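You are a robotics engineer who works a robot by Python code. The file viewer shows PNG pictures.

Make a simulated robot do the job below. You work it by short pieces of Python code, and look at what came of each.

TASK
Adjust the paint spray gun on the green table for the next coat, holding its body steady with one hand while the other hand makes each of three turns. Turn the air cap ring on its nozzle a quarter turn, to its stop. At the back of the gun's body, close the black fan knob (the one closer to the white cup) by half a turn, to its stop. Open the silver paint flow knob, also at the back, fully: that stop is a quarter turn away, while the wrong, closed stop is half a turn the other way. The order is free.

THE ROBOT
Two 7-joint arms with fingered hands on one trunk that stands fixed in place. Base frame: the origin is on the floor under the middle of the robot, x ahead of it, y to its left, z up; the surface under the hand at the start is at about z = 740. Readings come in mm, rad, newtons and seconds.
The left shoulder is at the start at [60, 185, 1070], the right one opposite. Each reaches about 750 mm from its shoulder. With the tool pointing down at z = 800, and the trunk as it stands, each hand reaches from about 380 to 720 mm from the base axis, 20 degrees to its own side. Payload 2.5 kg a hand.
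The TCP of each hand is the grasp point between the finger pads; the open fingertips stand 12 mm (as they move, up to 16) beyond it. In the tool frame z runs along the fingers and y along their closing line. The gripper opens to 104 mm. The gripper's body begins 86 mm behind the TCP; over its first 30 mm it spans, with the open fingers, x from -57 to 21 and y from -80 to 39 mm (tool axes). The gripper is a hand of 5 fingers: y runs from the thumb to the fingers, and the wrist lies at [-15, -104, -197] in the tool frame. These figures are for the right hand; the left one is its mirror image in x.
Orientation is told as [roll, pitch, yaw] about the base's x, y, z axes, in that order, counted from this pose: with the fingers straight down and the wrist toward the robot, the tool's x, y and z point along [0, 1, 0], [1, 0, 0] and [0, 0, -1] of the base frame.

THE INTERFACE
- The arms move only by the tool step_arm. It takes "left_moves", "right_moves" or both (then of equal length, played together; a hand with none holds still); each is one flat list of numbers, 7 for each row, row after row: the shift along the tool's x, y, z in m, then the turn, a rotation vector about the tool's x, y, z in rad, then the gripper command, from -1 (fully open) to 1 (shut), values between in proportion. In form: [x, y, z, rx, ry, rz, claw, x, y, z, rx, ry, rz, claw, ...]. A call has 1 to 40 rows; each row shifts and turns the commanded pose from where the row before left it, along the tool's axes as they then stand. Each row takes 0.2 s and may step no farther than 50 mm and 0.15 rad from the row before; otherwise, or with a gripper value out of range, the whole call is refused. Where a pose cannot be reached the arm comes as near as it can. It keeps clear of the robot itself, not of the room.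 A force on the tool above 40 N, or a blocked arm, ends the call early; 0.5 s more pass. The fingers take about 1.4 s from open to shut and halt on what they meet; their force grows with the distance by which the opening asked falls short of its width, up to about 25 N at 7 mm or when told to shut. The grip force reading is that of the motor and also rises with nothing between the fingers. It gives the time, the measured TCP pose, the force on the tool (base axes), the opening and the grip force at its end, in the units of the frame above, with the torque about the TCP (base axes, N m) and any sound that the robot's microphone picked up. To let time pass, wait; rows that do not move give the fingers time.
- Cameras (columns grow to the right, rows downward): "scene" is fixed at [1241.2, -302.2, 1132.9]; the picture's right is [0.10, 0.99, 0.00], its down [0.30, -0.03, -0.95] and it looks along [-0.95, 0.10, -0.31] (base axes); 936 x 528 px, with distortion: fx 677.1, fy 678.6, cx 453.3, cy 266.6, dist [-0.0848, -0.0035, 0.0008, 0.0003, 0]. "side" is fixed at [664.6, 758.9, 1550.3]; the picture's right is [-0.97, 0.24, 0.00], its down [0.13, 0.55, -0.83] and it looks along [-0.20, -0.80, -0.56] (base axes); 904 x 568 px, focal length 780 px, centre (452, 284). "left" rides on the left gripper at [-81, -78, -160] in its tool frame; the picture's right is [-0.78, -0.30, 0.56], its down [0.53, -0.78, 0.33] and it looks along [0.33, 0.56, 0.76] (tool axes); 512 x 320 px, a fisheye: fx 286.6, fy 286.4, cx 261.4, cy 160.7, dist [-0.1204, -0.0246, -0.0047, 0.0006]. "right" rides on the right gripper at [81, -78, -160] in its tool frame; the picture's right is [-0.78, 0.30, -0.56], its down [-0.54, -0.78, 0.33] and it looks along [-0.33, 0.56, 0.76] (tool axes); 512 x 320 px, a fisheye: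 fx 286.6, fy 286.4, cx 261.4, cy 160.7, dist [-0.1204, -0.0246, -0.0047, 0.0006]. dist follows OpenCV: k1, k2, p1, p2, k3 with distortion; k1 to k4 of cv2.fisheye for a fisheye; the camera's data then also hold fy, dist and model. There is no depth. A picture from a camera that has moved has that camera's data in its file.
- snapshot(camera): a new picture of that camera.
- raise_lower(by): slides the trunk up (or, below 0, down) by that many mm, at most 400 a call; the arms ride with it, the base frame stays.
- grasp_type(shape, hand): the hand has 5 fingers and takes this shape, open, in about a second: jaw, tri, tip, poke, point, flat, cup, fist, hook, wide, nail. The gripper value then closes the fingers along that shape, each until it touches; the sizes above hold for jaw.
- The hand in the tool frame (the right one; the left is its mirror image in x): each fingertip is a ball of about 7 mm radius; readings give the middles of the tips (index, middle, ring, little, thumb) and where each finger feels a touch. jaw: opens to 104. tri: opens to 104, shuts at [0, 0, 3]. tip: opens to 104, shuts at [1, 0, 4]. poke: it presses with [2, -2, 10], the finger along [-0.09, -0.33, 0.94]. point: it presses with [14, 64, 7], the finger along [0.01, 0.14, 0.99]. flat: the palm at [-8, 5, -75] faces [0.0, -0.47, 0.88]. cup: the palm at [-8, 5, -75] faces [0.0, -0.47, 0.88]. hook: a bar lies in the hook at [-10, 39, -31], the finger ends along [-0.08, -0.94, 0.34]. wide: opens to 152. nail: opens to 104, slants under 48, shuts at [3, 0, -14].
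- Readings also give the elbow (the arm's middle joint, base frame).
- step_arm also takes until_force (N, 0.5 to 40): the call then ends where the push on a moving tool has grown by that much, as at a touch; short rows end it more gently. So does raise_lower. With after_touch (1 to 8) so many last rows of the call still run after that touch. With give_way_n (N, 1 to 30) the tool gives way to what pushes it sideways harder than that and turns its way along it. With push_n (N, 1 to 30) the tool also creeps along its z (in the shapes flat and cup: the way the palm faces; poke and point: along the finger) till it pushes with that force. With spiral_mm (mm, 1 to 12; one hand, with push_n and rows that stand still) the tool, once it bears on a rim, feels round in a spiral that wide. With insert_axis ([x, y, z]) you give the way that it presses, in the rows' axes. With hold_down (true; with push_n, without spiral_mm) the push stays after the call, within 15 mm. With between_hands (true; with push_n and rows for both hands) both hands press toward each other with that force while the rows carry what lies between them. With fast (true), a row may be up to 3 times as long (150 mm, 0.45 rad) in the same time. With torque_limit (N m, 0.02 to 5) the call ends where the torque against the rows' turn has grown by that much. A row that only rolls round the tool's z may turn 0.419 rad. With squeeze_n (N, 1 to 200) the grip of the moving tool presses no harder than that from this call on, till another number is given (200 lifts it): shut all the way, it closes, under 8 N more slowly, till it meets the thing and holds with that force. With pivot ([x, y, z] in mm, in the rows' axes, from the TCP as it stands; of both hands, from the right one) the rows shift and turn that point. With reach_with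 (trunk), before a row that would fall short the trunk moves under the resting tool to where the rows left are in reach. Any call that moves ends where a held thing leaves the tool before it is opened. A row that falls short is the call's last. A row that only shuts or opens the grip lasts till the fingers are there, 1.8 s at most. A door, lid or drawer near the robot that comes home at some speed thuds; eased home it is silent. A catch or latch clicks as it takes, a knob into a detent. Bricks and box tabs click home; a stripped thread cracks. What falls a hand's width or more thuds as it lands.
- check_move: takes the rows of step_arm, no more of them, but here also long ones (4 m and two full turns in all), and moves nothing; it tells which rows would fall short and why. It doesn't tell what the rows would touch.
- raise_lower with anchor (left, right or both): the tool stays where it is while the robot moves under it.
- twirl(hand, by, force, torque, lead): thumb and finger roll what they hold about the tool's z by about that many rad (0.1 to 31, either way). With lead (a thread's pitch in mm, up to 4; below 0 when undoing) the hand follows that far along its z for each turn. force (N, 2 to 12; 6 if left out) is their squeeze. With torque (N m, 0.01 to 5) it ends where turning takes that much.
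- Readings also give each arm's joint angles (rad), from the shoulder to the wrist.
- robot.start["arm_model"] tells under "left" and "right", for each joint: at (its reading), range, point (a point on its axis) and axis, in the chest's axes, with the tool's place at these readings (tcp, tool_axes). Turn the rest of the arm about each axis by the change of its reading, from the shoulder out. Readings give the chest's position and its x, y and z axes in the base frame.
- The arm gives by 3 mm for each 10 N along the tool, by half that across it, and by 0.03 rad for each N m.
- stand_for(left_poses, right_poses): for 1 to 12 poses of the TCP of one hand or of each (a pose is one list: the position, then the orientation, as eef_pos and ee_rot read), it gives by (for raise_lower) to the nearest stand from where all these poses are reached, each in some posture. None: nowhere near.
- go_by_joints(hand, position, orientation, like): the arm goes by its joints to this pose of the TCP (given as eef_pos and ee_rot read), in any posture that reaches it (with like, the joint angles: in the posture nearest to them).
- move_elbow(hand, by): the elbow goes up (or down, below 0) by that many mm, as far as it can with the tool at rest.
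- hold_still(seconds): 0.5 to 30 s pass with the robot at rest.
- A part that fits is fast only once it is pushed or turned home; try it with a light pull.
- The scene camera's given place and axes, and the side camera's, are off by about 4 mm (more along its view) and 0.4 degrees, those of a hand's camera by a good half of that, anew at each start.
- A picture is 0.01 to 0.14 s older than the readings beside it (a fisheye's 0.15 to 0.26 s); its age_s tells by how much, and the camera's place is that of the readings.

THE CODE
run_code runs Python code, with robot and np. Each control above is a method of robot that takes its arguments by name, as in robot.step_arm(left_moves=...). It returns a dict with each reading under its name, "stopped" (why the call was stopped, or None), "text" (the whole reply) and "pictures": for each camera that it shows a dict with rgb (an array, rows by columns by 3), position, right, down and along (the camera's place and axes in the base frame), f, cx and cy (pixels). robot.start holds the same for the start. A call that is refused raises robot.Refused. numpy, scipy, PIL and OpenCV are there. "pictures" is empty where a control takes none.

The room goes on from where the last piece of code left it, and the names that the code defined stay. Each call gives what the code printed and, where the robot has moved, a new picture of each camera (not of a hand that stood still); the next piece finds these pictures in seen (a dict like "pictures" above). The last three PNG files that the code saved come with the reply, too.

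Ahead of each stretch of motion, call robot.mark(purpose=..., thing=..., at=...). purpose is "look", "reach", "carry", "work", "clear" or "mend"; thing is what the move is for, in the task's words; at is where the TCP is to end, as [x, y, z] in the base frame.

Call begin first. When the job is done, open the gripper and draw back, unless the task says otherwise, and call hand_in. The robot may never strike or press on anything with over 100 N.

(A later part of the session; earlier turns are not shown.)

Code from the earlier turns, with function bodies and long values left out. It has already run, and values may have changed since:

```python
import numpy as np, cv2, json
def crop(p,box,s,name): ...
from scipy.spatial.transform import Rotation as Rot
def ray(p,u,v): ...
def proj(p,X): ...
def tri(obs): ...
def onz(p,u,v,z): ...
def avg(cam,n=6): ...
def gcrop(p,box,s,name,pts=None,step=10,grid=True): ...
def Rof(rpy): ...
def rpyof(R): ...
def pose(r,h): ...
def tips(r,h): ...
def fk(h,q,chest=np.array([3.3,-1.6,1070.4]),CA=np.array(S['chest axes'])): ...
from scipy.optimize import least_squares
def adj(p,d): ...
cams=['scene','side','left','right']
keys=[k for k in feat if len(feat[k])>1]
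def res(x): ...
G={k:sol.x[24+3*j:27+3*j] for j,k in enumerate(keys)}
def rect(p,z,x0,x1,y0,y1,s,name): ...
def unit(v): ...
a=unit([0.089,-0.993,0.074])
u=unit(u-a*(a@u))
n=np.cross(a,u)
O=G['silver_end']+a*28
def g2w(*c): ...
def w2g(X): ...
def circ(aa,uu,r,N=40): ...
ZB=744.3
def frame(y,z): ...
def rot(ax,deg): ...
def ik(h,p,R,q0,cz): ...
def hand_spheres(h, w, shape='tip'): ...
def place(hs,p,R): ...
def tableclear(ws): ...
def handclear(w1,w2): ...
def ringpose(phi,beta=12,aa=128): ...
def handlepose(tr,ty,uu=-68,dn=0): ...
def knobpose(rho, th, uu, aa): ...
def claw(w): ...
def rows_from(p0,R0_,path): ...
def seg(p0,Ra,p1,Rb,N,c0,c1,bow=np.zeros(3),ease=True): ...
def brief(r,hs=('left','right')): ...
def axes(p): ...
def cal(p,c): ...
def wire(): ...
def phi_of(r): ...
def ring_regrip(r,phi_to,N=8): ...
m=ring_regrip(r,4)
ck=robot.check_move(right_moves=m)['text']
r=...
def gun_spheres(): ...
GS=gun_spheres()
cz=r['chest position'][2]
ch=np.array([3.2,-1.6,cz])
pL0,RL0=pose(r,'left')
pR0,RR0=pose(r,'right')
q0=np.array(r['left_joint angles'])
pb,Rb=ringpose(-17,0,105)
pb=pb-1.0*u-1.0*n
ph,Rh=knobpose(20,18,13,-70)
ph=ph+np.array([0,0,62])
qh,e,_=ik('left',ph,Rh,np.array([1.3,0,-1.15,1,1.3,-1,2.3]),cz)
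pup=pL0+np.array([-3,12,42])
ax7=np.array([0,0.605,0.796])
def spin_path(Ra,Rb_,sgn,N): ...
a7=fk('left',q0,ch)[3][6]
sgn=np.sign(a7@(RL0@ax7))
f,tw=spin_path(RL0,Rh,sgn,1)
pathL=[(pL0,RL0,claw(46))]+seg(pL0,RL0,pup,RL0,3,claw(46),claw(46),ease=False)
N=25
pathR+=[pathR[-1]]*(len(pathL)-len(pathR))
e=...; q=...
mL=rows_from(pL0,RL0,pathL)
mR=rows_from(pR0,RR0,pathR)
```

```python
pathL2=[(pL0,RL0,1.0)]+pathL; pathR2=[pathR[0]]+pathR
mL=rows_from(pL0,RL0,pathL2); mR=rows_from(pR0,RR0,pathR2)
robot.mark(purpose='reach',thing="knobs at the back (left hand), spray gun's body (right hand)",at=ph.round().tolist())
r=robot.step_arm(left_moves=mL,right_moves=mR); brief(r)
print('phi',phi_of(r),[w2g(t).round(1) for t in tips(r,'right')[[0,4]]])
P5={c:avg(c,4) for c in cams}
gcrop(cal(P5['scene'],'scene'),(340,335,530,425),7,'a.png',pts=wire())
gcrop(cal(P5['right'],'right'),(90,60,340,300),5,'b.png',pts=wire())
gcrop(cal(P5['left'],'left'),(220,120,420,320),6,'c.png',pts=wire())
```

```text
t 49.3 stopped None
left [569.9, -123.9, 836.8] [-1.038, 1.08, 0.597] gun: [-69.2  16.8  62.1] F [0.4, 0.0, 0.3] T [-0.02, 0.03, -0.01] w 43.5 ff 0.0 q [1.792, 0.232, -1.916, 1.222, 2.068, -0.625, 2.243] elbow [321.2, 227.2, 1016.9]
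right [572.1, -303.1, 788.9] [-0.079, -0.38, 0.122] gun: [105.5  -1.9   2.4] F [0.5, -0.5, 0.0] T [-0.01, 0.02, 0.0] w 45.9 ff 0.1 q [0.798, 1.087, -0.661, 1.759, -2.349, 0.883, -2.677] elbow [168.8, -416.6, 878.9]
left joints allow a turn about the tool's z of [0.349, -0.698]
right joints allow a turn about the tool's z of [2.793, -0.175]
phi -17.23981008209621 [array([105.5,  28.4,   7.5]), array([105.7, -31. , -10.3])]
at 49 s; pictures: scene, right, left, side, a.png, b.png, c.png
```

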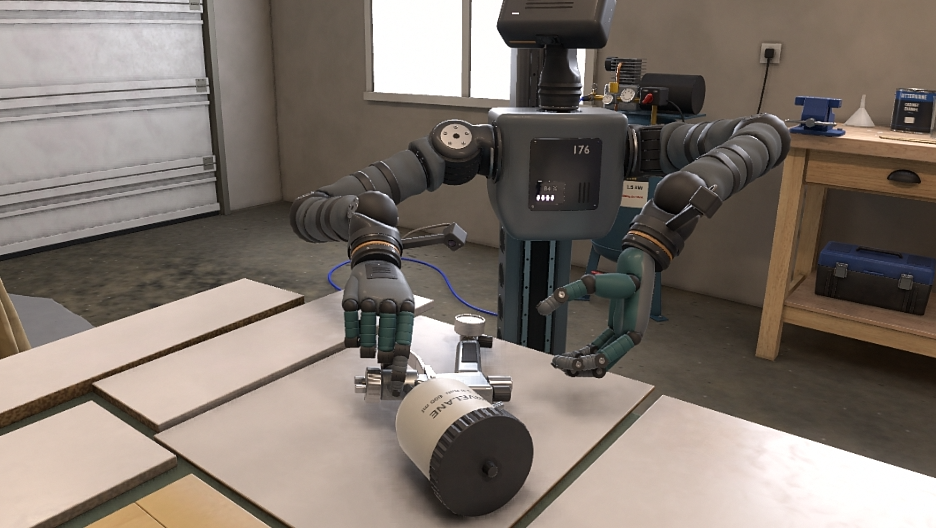

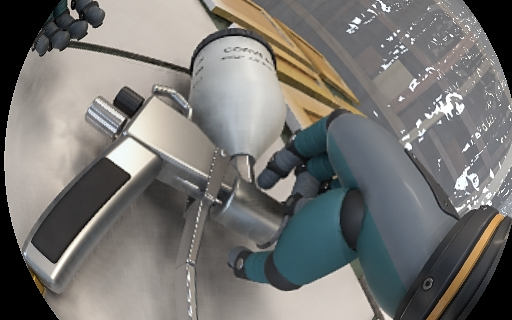

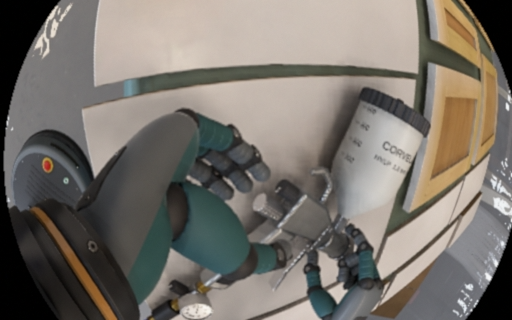

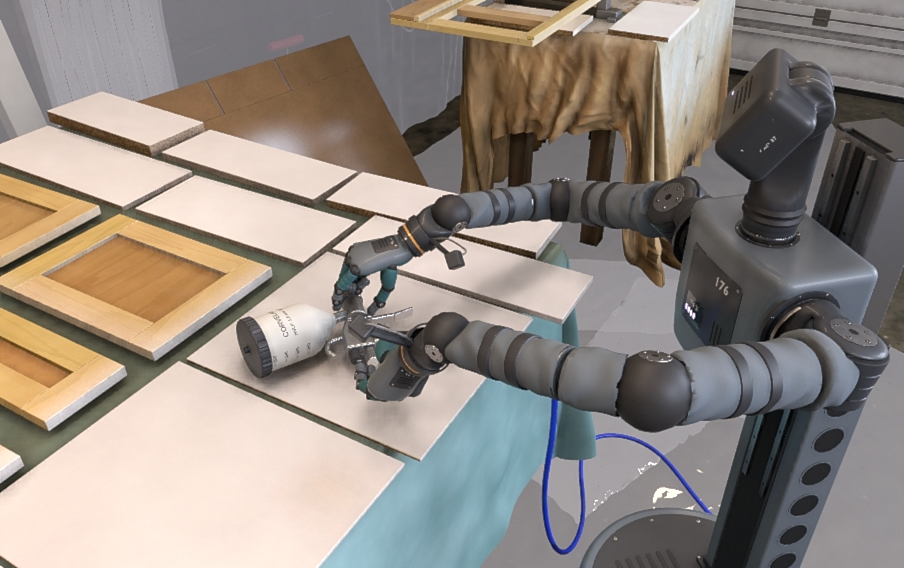

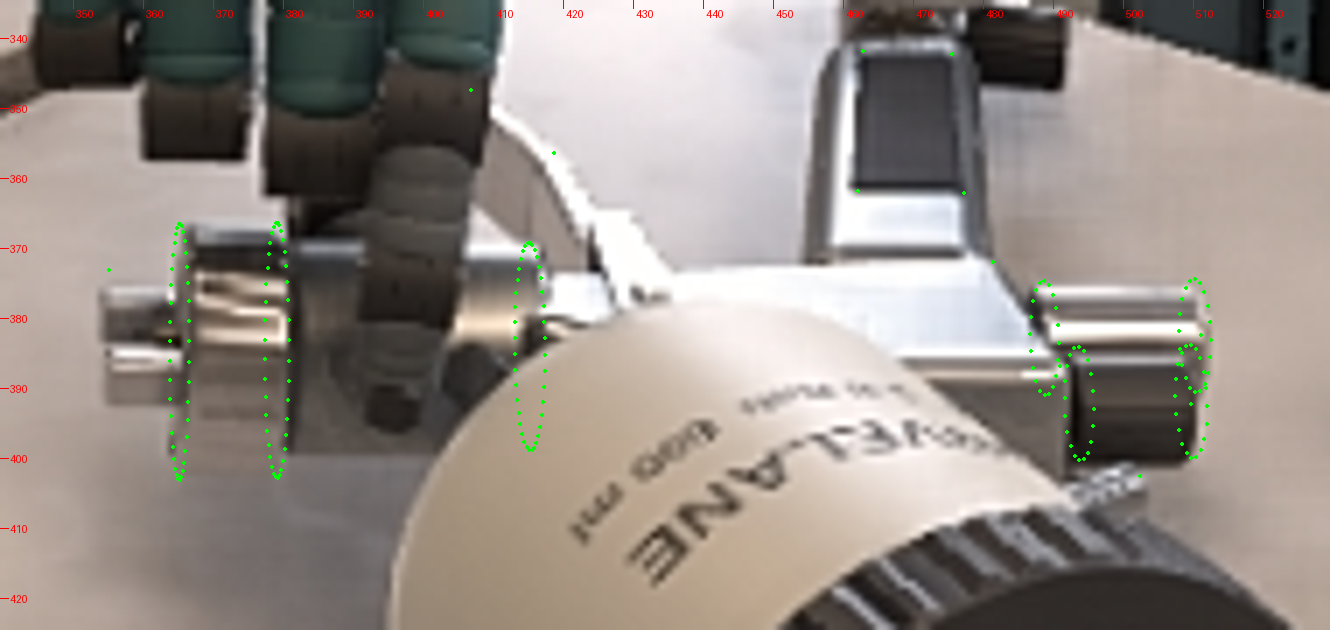

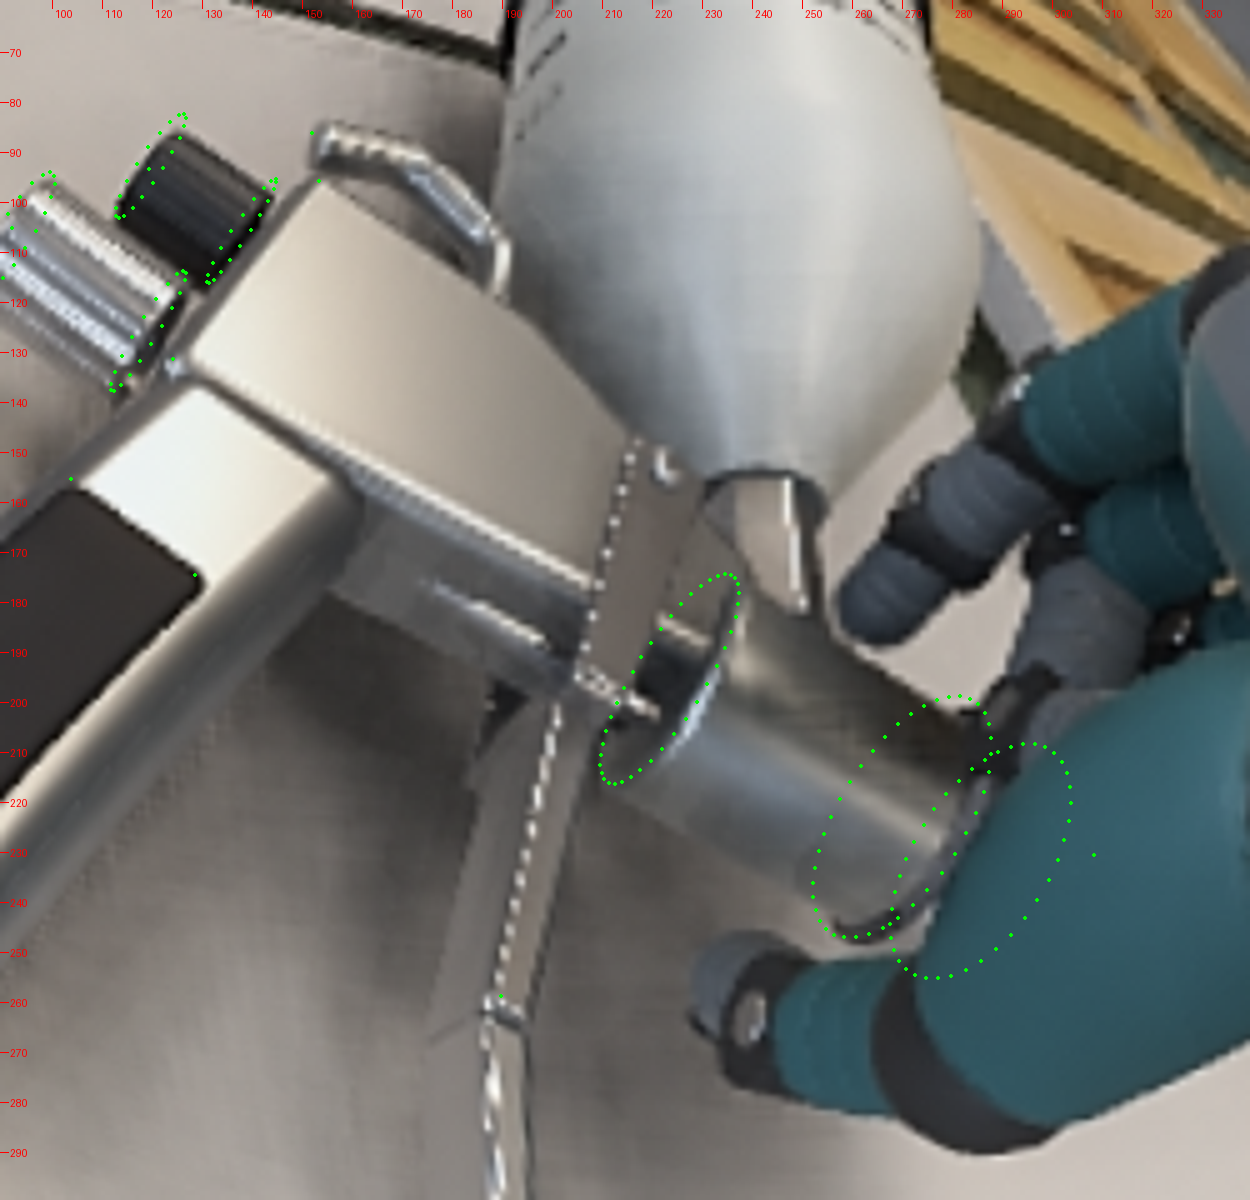

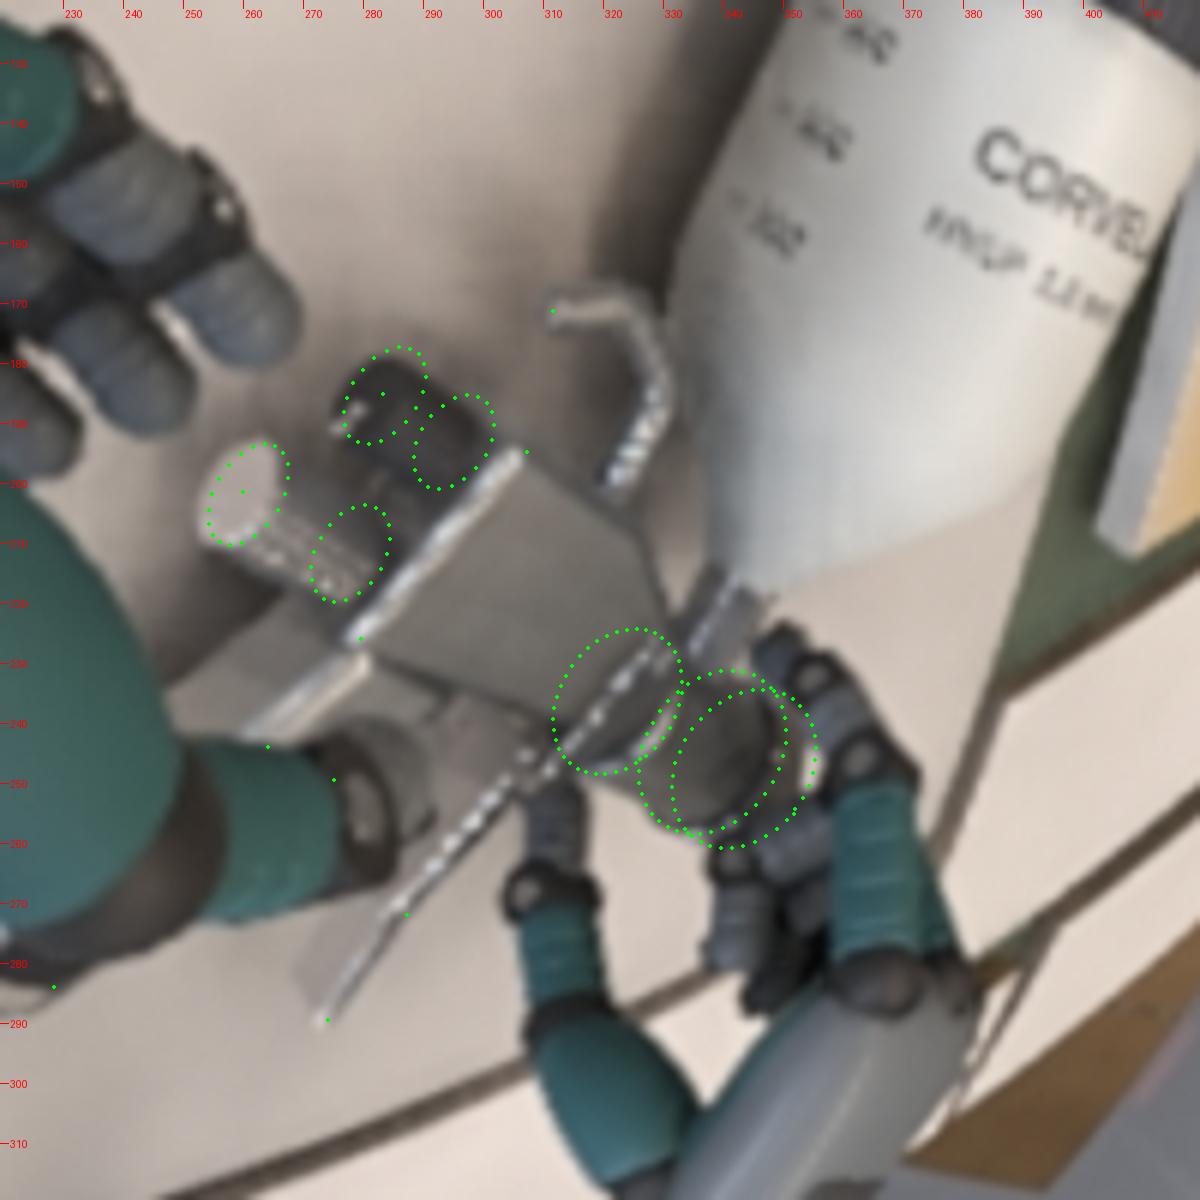

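```python
robot.mark(purpose='work',thing="spray gun's body (hold steady)",at=pb.round().tolist())
r=robot.step_arm(right_moves=[0,0,0,0,0,0,claw(38),0,0,0,0,0,0,1,0,0,0,0,0,0,1],squeeze_n=20); brief(r,['right'])
print([w2g(t).round(1) for t in tips(r,'right')[[0,4]]],r['right_fingertips'])
robot.mark(purpose='reach',thing='black fan knob',at=g2w(-11,26,0).round().tolist())
r=robot.grasp_type(shape='tip',hand='left'); print(r['left_fingertips'])
c1=np.array([742,-224,793.3]); c2=np.array([345,-193,756.])
def gunroll(deg):
    d=np.radians(deg); side=unit(np.cross([0,0,1],c2-c1))
    if side[1]>0: side=-side
    R1=rot(c1-c2,deg); n1=c1+side*49*d; n2=c2+side*11*d
    v0=unit(c1-c2); v1=unit(n1-n2); ax=np.cross(v0,v1)
    R2=Rot.from_rotvec(ax).as_matrix(); R=R2@R1
    return R,n2-R@c2
for dg in [0,5,9,10,11]:
    R,t=gunroll(dg); print(dg,(R@g2w(105,0,0)+t).round(1),'ring low',(R@g2w(135.5,0,-19.5)+t)[2].round(1)-ZB,'knob',(R@g2w(-15,0,0)+t).round(1),(R@a).round(3))
```

```text
t 51.4 stopped None
right [572.0, -303.3, 788.7] [-0.079, -0.38, 0.122] gun: [105.6  -2.    2.2] F [-0.7, -1.1, -0.8] T [-0.02, 0.03, -0.05] w 27.2 ff 9.1 q [0.798, 1.087, -0.661, 1.759, -2.351, 0.885, -2.677] elbow [168.8, -416.6, 878.9]
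left_mean force [-0.01, 0.2, -0.14]
right_mean force [0.23, -0.65, 0.41]
right_touch [[0.6, 16.4, 4.3], None, None, None, [0.0, -15.3, 2.8]]
right joints allow a turn about the tool's z of [2.793, -0.175]
[array([105.7,  18.7,   4.1]), array([106. , -21.3,  -6.8])] [[-0.1, 20.4, 4.3], [-9.0, -3.7, -53.6], [-25.0, -6.6, -61.0], [-35.6, -7.0, -66.8], [-0.3, -21.1, 2.9]]
[[0.1, 57.8, 2.5], [9.1, -3.9, -43.1], [25.1, -6.8, -52.5], [35.8, -9.6, -58.2], [0.2, -57.5, 1.6]]
0 [ 574.1 -302.6  786.6] ring low 25.200000000000045 knob [ 563.4 -183.4  777.7] [ 0.089 -0.993  0.074]
5 [ 573.9 -305.9  778.6] ring low 14.5 knob [ 563.2 -186.4  780.1] [ 0.089 -0.996 -0.012]
9 [ 573.7 -308.1  772.1] ring low 6.0 knob [ 563.  -188.9  781.9] [ 0.089 -0.993 -0.081]
10 [ 573.6 -308.5  770.5] ring low 3.900000000000091 knob [ 562.9 -189.6  782.3] [ 0.089 -0.991 -0.098]
11 [ 573.6 -309.   768.9] ring low 1.900000000000091 knob [ 562.9 -190.3  782.8] [ 0.089 -0.989 -0.116]
at 52 s; pictures: scene, right, left, side
```

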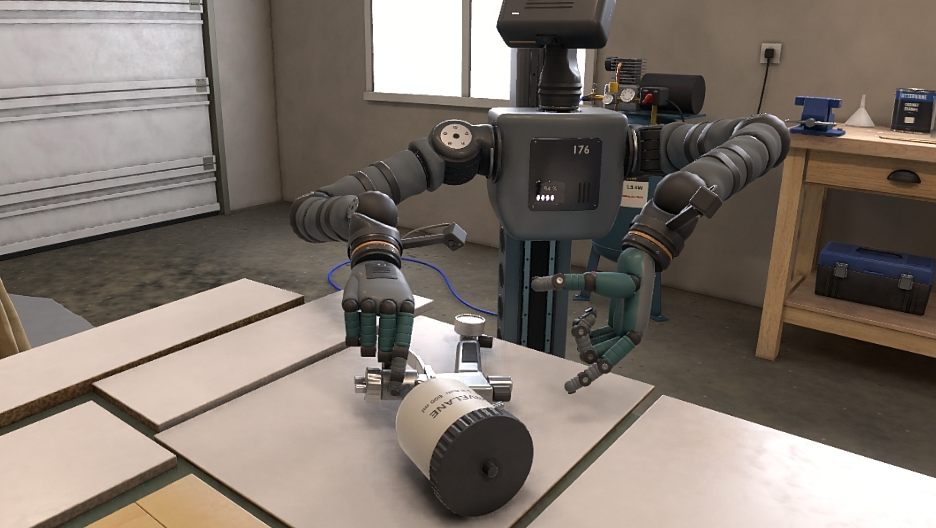

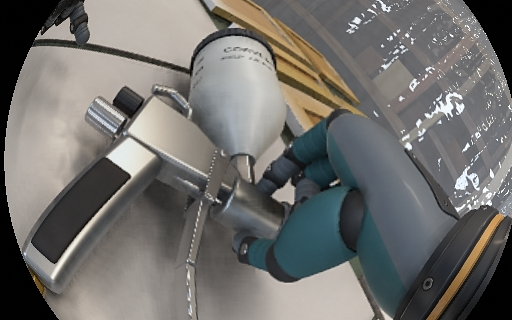

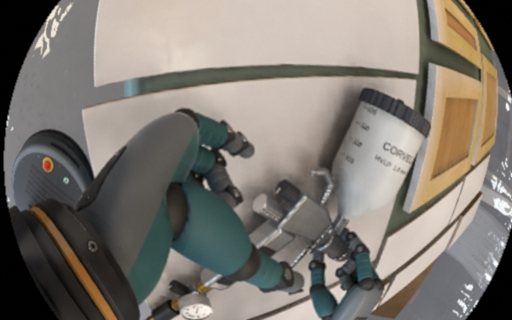

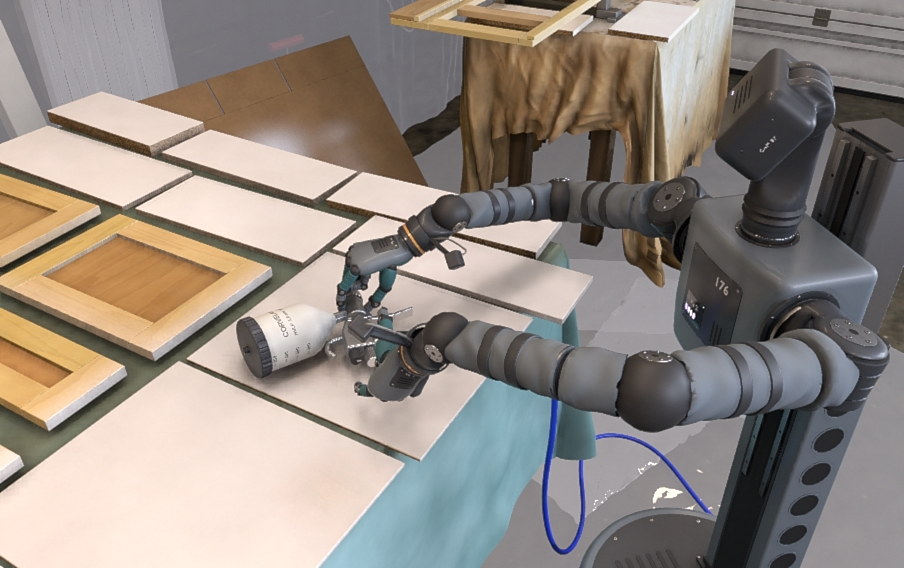

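```python
pR0,RR0=pose(r,'right'); HOLD0=(pR0.copy(),RR0.copy()); cg=pR0+3.3*RR0[:,2]
def holdpose(dg):
    R,t=gunroll(dg); Rh_=R@RR0; ycl=Rh_[:,1]
    Rh_=rot(ycl,-0.6*dg*np.sign(ycl@(c1-c2)))@Rh_
    return (R@cg+t)-3.3*Rh_[:,2],Rh_
path=[holdpose(dg)+(1,) for dg in np.linspace(0,9,10)[1:]]
m=rows_from(pR0,RR0,path)+[0,0,0,0,0,0,1]*2
ck=robot.check_move(right_moves=m)['text']; print(ck)
if ck.startswith('every row'):
    robot.mark(purpose='work',thing="spray gun's body (tilt so the knobs can be reached)",at=path[-1][0].round().tolist())
    r=robot.step_arm(right_moves=m,until_force=8); brief(r)
    Rg,tg=gunroll(9)
    P6={c:avg(c,4) for c in cams}
    W6=wire()@Rg.T+tg
    gcrop(cal(P6['scene'],'scene'),(330,335,530,435),7,'a.png',pts=W6)
    gcrop(cal(P6['right'],'right'),(60,50,340,300),5,'b.png',pts=W6)
    gcrop(cal(P6['left'],'left'),(220,120,420,320),6,'c.png',pts=W6)
```

```text
every row is in reach
right fingertips at the last pose, as now bent (base frame): [[593.0, -307.0, 777.0], [547.0, -318.0, 826.0], [544.0, -334.0, 830.0], [542.0, -346.0, 835.0], [554.0, -309.0, 761.0]]
t 56.7 stopped None
left [569.2, -123.8, 837.7] [-1.036, 1.079, 0.594] gun: [-69.3  16.2  63.1] F [-1.1, -0.4, 0.1] T [0.0, 0.01, -0.04] w 89.9 ff 0.0 q [1.787, 0.23, -1.913, 1.215, 2.07, -0.628, 2.236] elbow [322.3, 227.7, 1013.5]
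right [571.4, -309.6, 775.7] [-0.002, -0.415, 0.048] gun: [110.9  -4.2 -11.1] F [-5.2, -2.9, 4.8] T [0.05, -0.02, -0.11] w 26.0 ff 19.9 q [0.717, 1.103, -0.635, 1.745, -2.388, 0.794, -2.587] elbow [156.8, -422.0, 871.6]
left_mean force [0.18, 0.19, -0.08]
right_mean force [-4.6, -3.44, 5.15]
right_touch [[2.1, 17.1, 3.7], None, None, None, [0.8, -15.7, 3.5]]
right joints allow a turn about the tool's z of [2.793, -0.175]
at 59 s; pictures: scene, right, side, a.png, b.png, c.png
```

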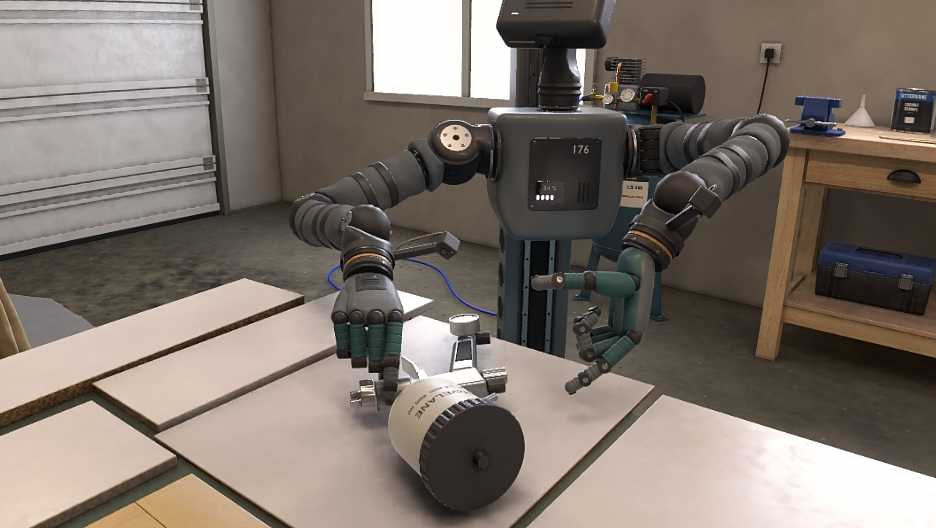

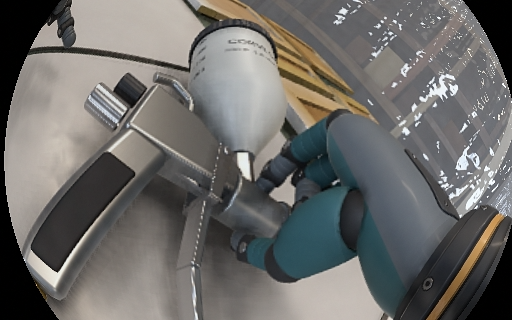

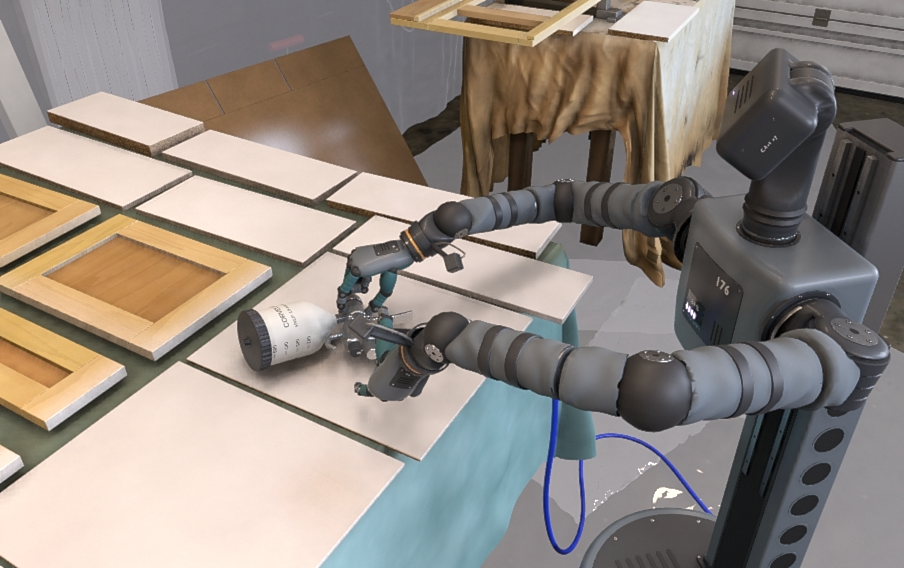

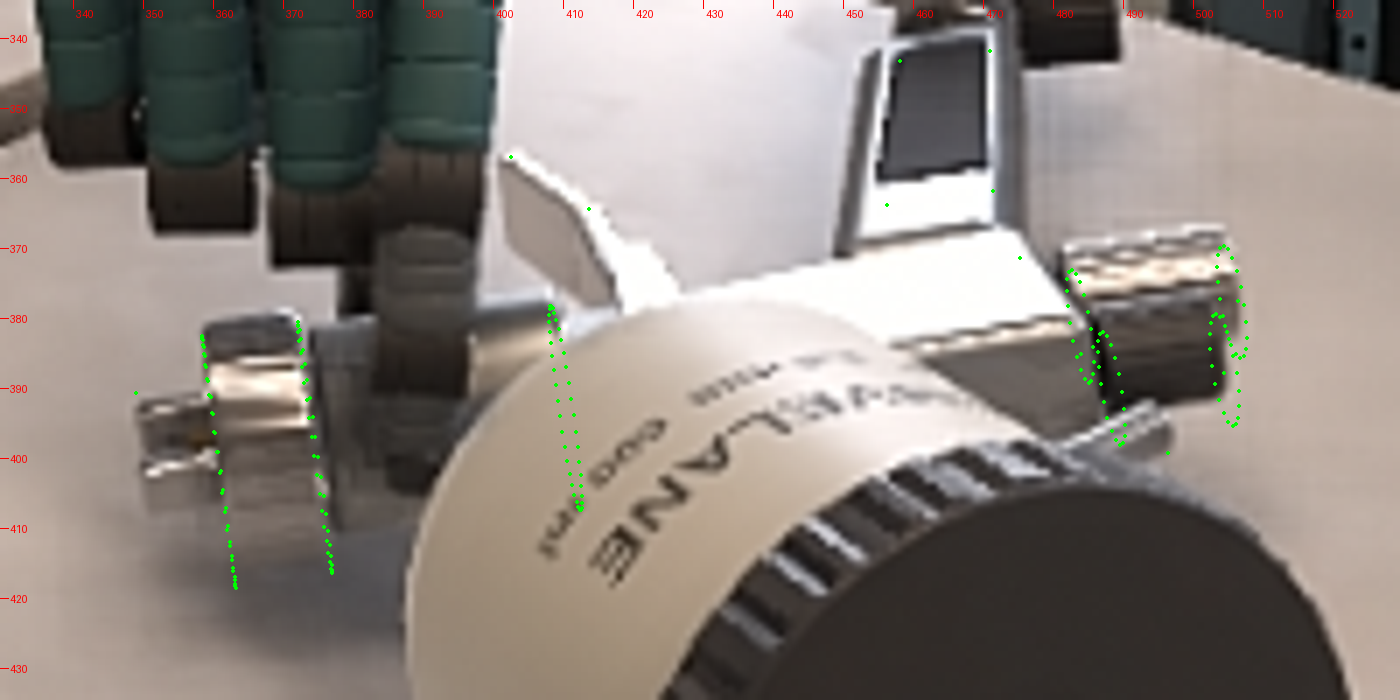

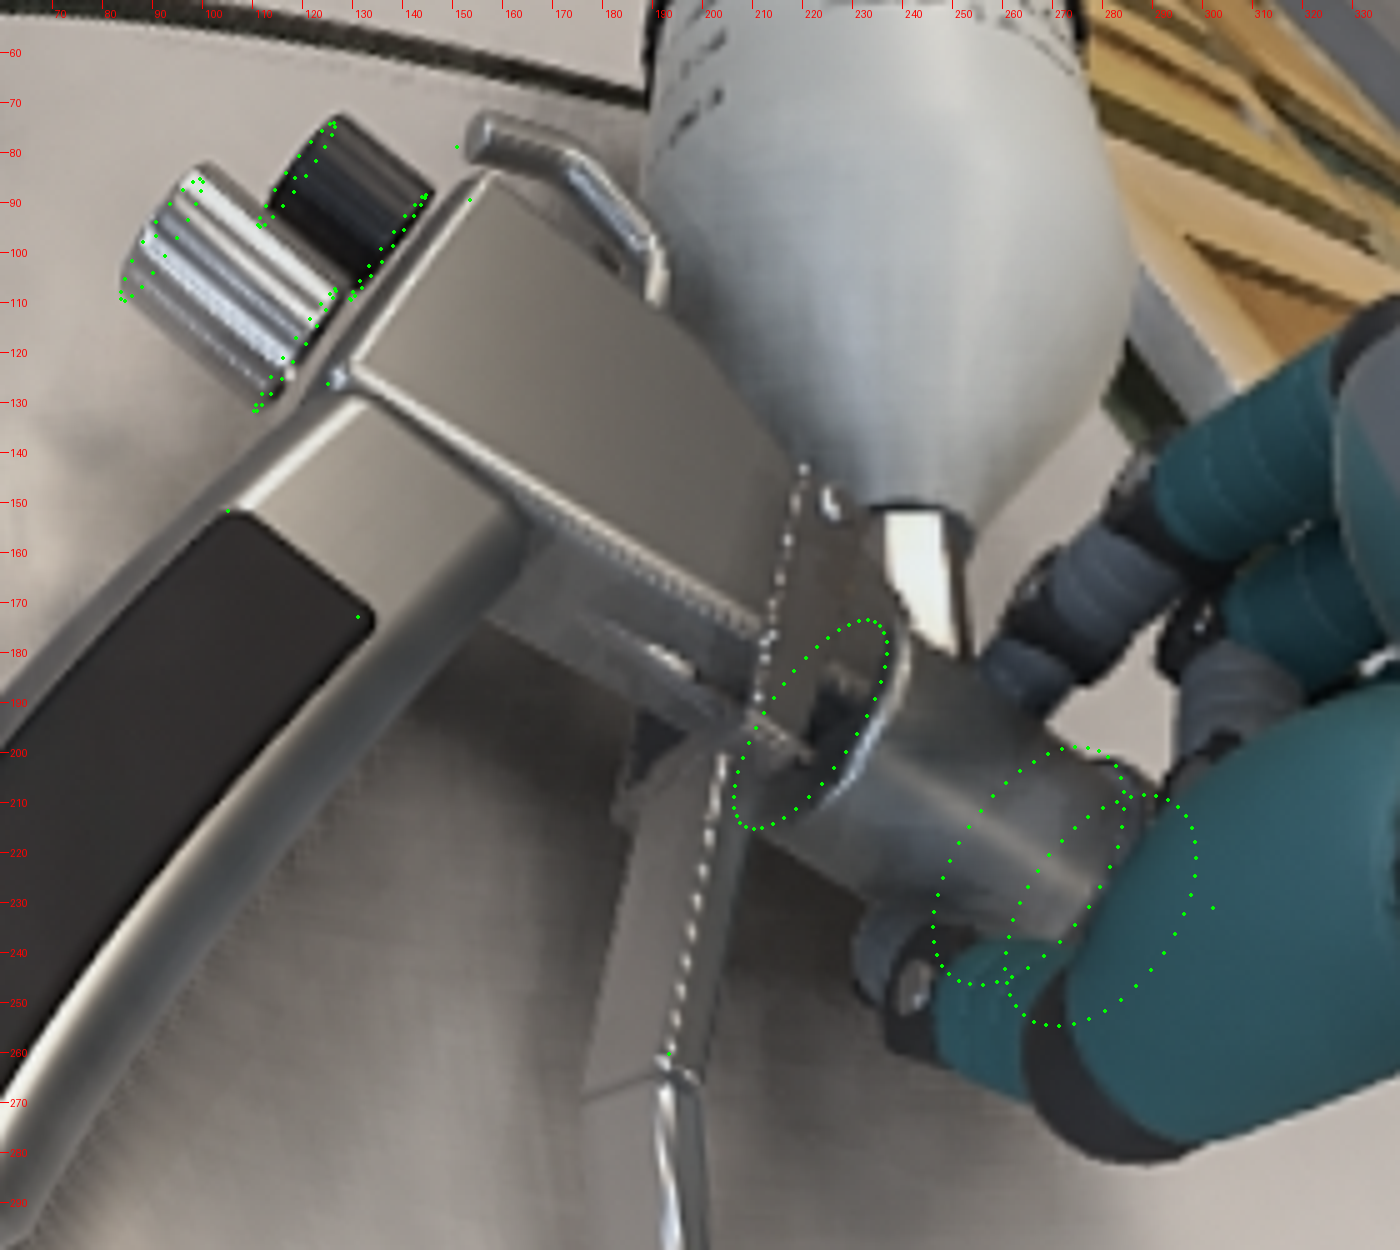

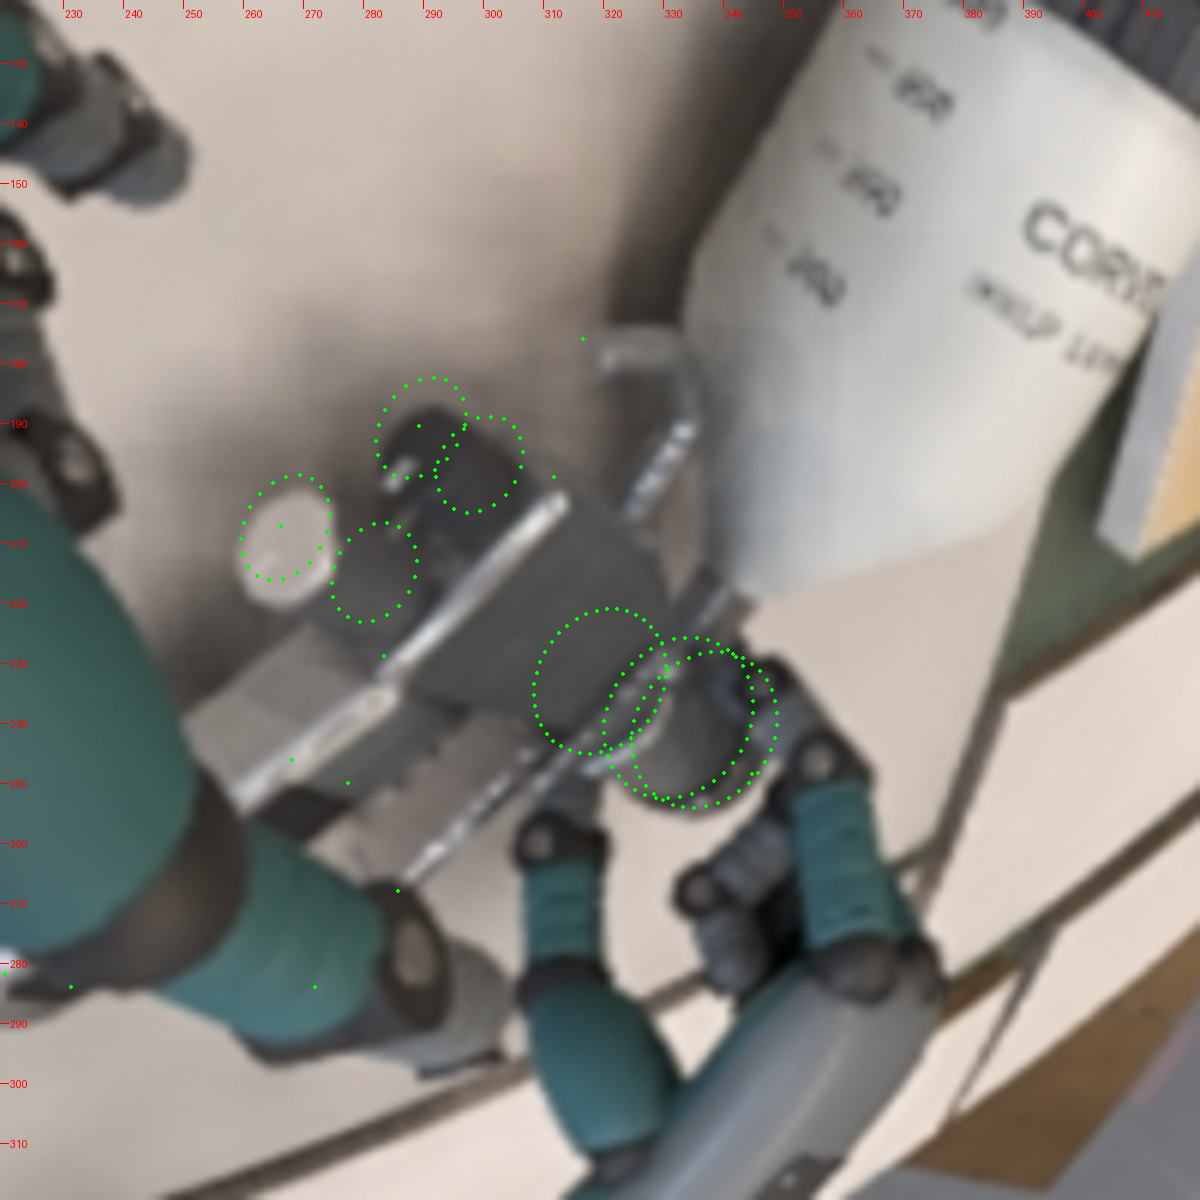

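```python
GM={k:w2g(G[k]) for k in keys[:14]}
GM['silver_end']=np.array([-27.3,0,0]); GM['black_end']=np.array([-18.7,25.3,0])
obs6={'scene':dict(pad_tf=(454.7,360.5),pad_tb=(469.7,358.5),pad_bf=(457.3,341.5),pad_bb=(470,339.7),trig_tip=(402,356.3),body_top_rear=(484.5,380.5),body_bot_rear=(474.5,366.7),silver_end=(505.3,375),black_end=(503.8,384.5),hook_end=(496,395),gauge=(463.5,317.5)),
'right':dict(pad_tf=(134.5,174),pad_tb=(106,151.5),body_top_rear=(157,84),body_bot_rear=(128,124.5),silver_end=(91.5,95.5),black_end=(119.5,82),hook_end=(153,77),trig_knee=(193.5,264)),
'left':dict(silver_end=(266.7,210.5),black_end=(290.3,194.5),hook_end=(319.5,179),body_top_rear=(313.5,202.3),body_bot_rear=(284.5,231.5))}
B0=(O.copy(),np.array([a,u,n]).T.copy())
def fitgun(P,obs,O0,A0_):
    Cc={c:cal(P[c],c) for c in obs}
    def f(x):
        A=Rot.from_rotvec(x[3:]/100).as_matrix()@A0_; rr=[]
        for c,o in obs.items():
            for k,uv in o.items(): rr+=list(proj(Cc[c],O0+x[:3]+A@GM[k])[0]-uv)
        return np.array(rr)
    s=least_squares(f,np.zeros(6),loss='soft_l1'); print('rms',np.sqrt(np.mean(s.fun**2)).round(2),s.fun.round(1))
    return O0+s.x[:3],Rot.from_rotvec(s.x[3:]/100).as_matrix()@A0_
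O1,A1=fitgun(P6,obs6,*B0); print(O1,A1.T, np.degrees(Rot.from_matrix(A1@B0[1].T).as_rotvec()))
O=O1; a,u,n=A1.T
print('silver',g2w(-16,0,0),'black',g2w(-11,25.3,0),'ring low',g2w(135.5,0,-19.5)[2]-ZB,'lid',g2w(*GM['lidnub']),'coupling',g2w(-28,-215,0))
P7={c:avg(c,4) for c in cams}
gcrop(cal(P7['scene'],'scene'),(330,305,540,525),6,'a.png',pts=wire())
gcrop(cal(P7['side'],'side'),(320,300,400,380),12,'b.png',pts=wire())
gcrop(cal(P7['left'],'left'),(240,160,340,260),10,'c.png',pts=wire())
for c in cams: print(c,np.abs(P7[c]['rgb'].astype(float)-P6[c]['rgb']).max())
```

```text
rms 0.92 [ 0.6  0.9  0.7  0.7 -0.   0.1  0.1  0.3 -0.  -0.2 -1.6  0.8 -0.1  1.6 -0.4 -1.  -0.7 -1.3 -0.5  0.  -0.3  0.2 -2.1 -0.8  0.1 -0.1 -1.3  3.1 -1.5
  0.5  0.8 -1.   0.7  0.3  0.1 -0.9  1.3 -1.3  1.   0.4  0.2  0.5 -1.3  0.5 -0.5  0.2 -0.3  0.4]
[ 562.6305 -204.5307  783.8229] [[ 0.091  -0.991  -0.0978]
 [ 0.9894  0.0788  0.1216]
 [-0.1128 -0.1078  0.9878]] [10.0309 -1.5118  0.0939]
silver [ 561.1749 -188.674   785.387 ] black [ 586.6628 -191.6348  787.9741] ring low 7.016042855470914 lid [ 748.2456 -230.2061  799.9416] coupling [ 347.3523 -193.7301  760.4211]
scene 178.0
side 119.0
left 75.0
right 119.0
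at 63 s; pictures: a.png, b.png, c.png
```

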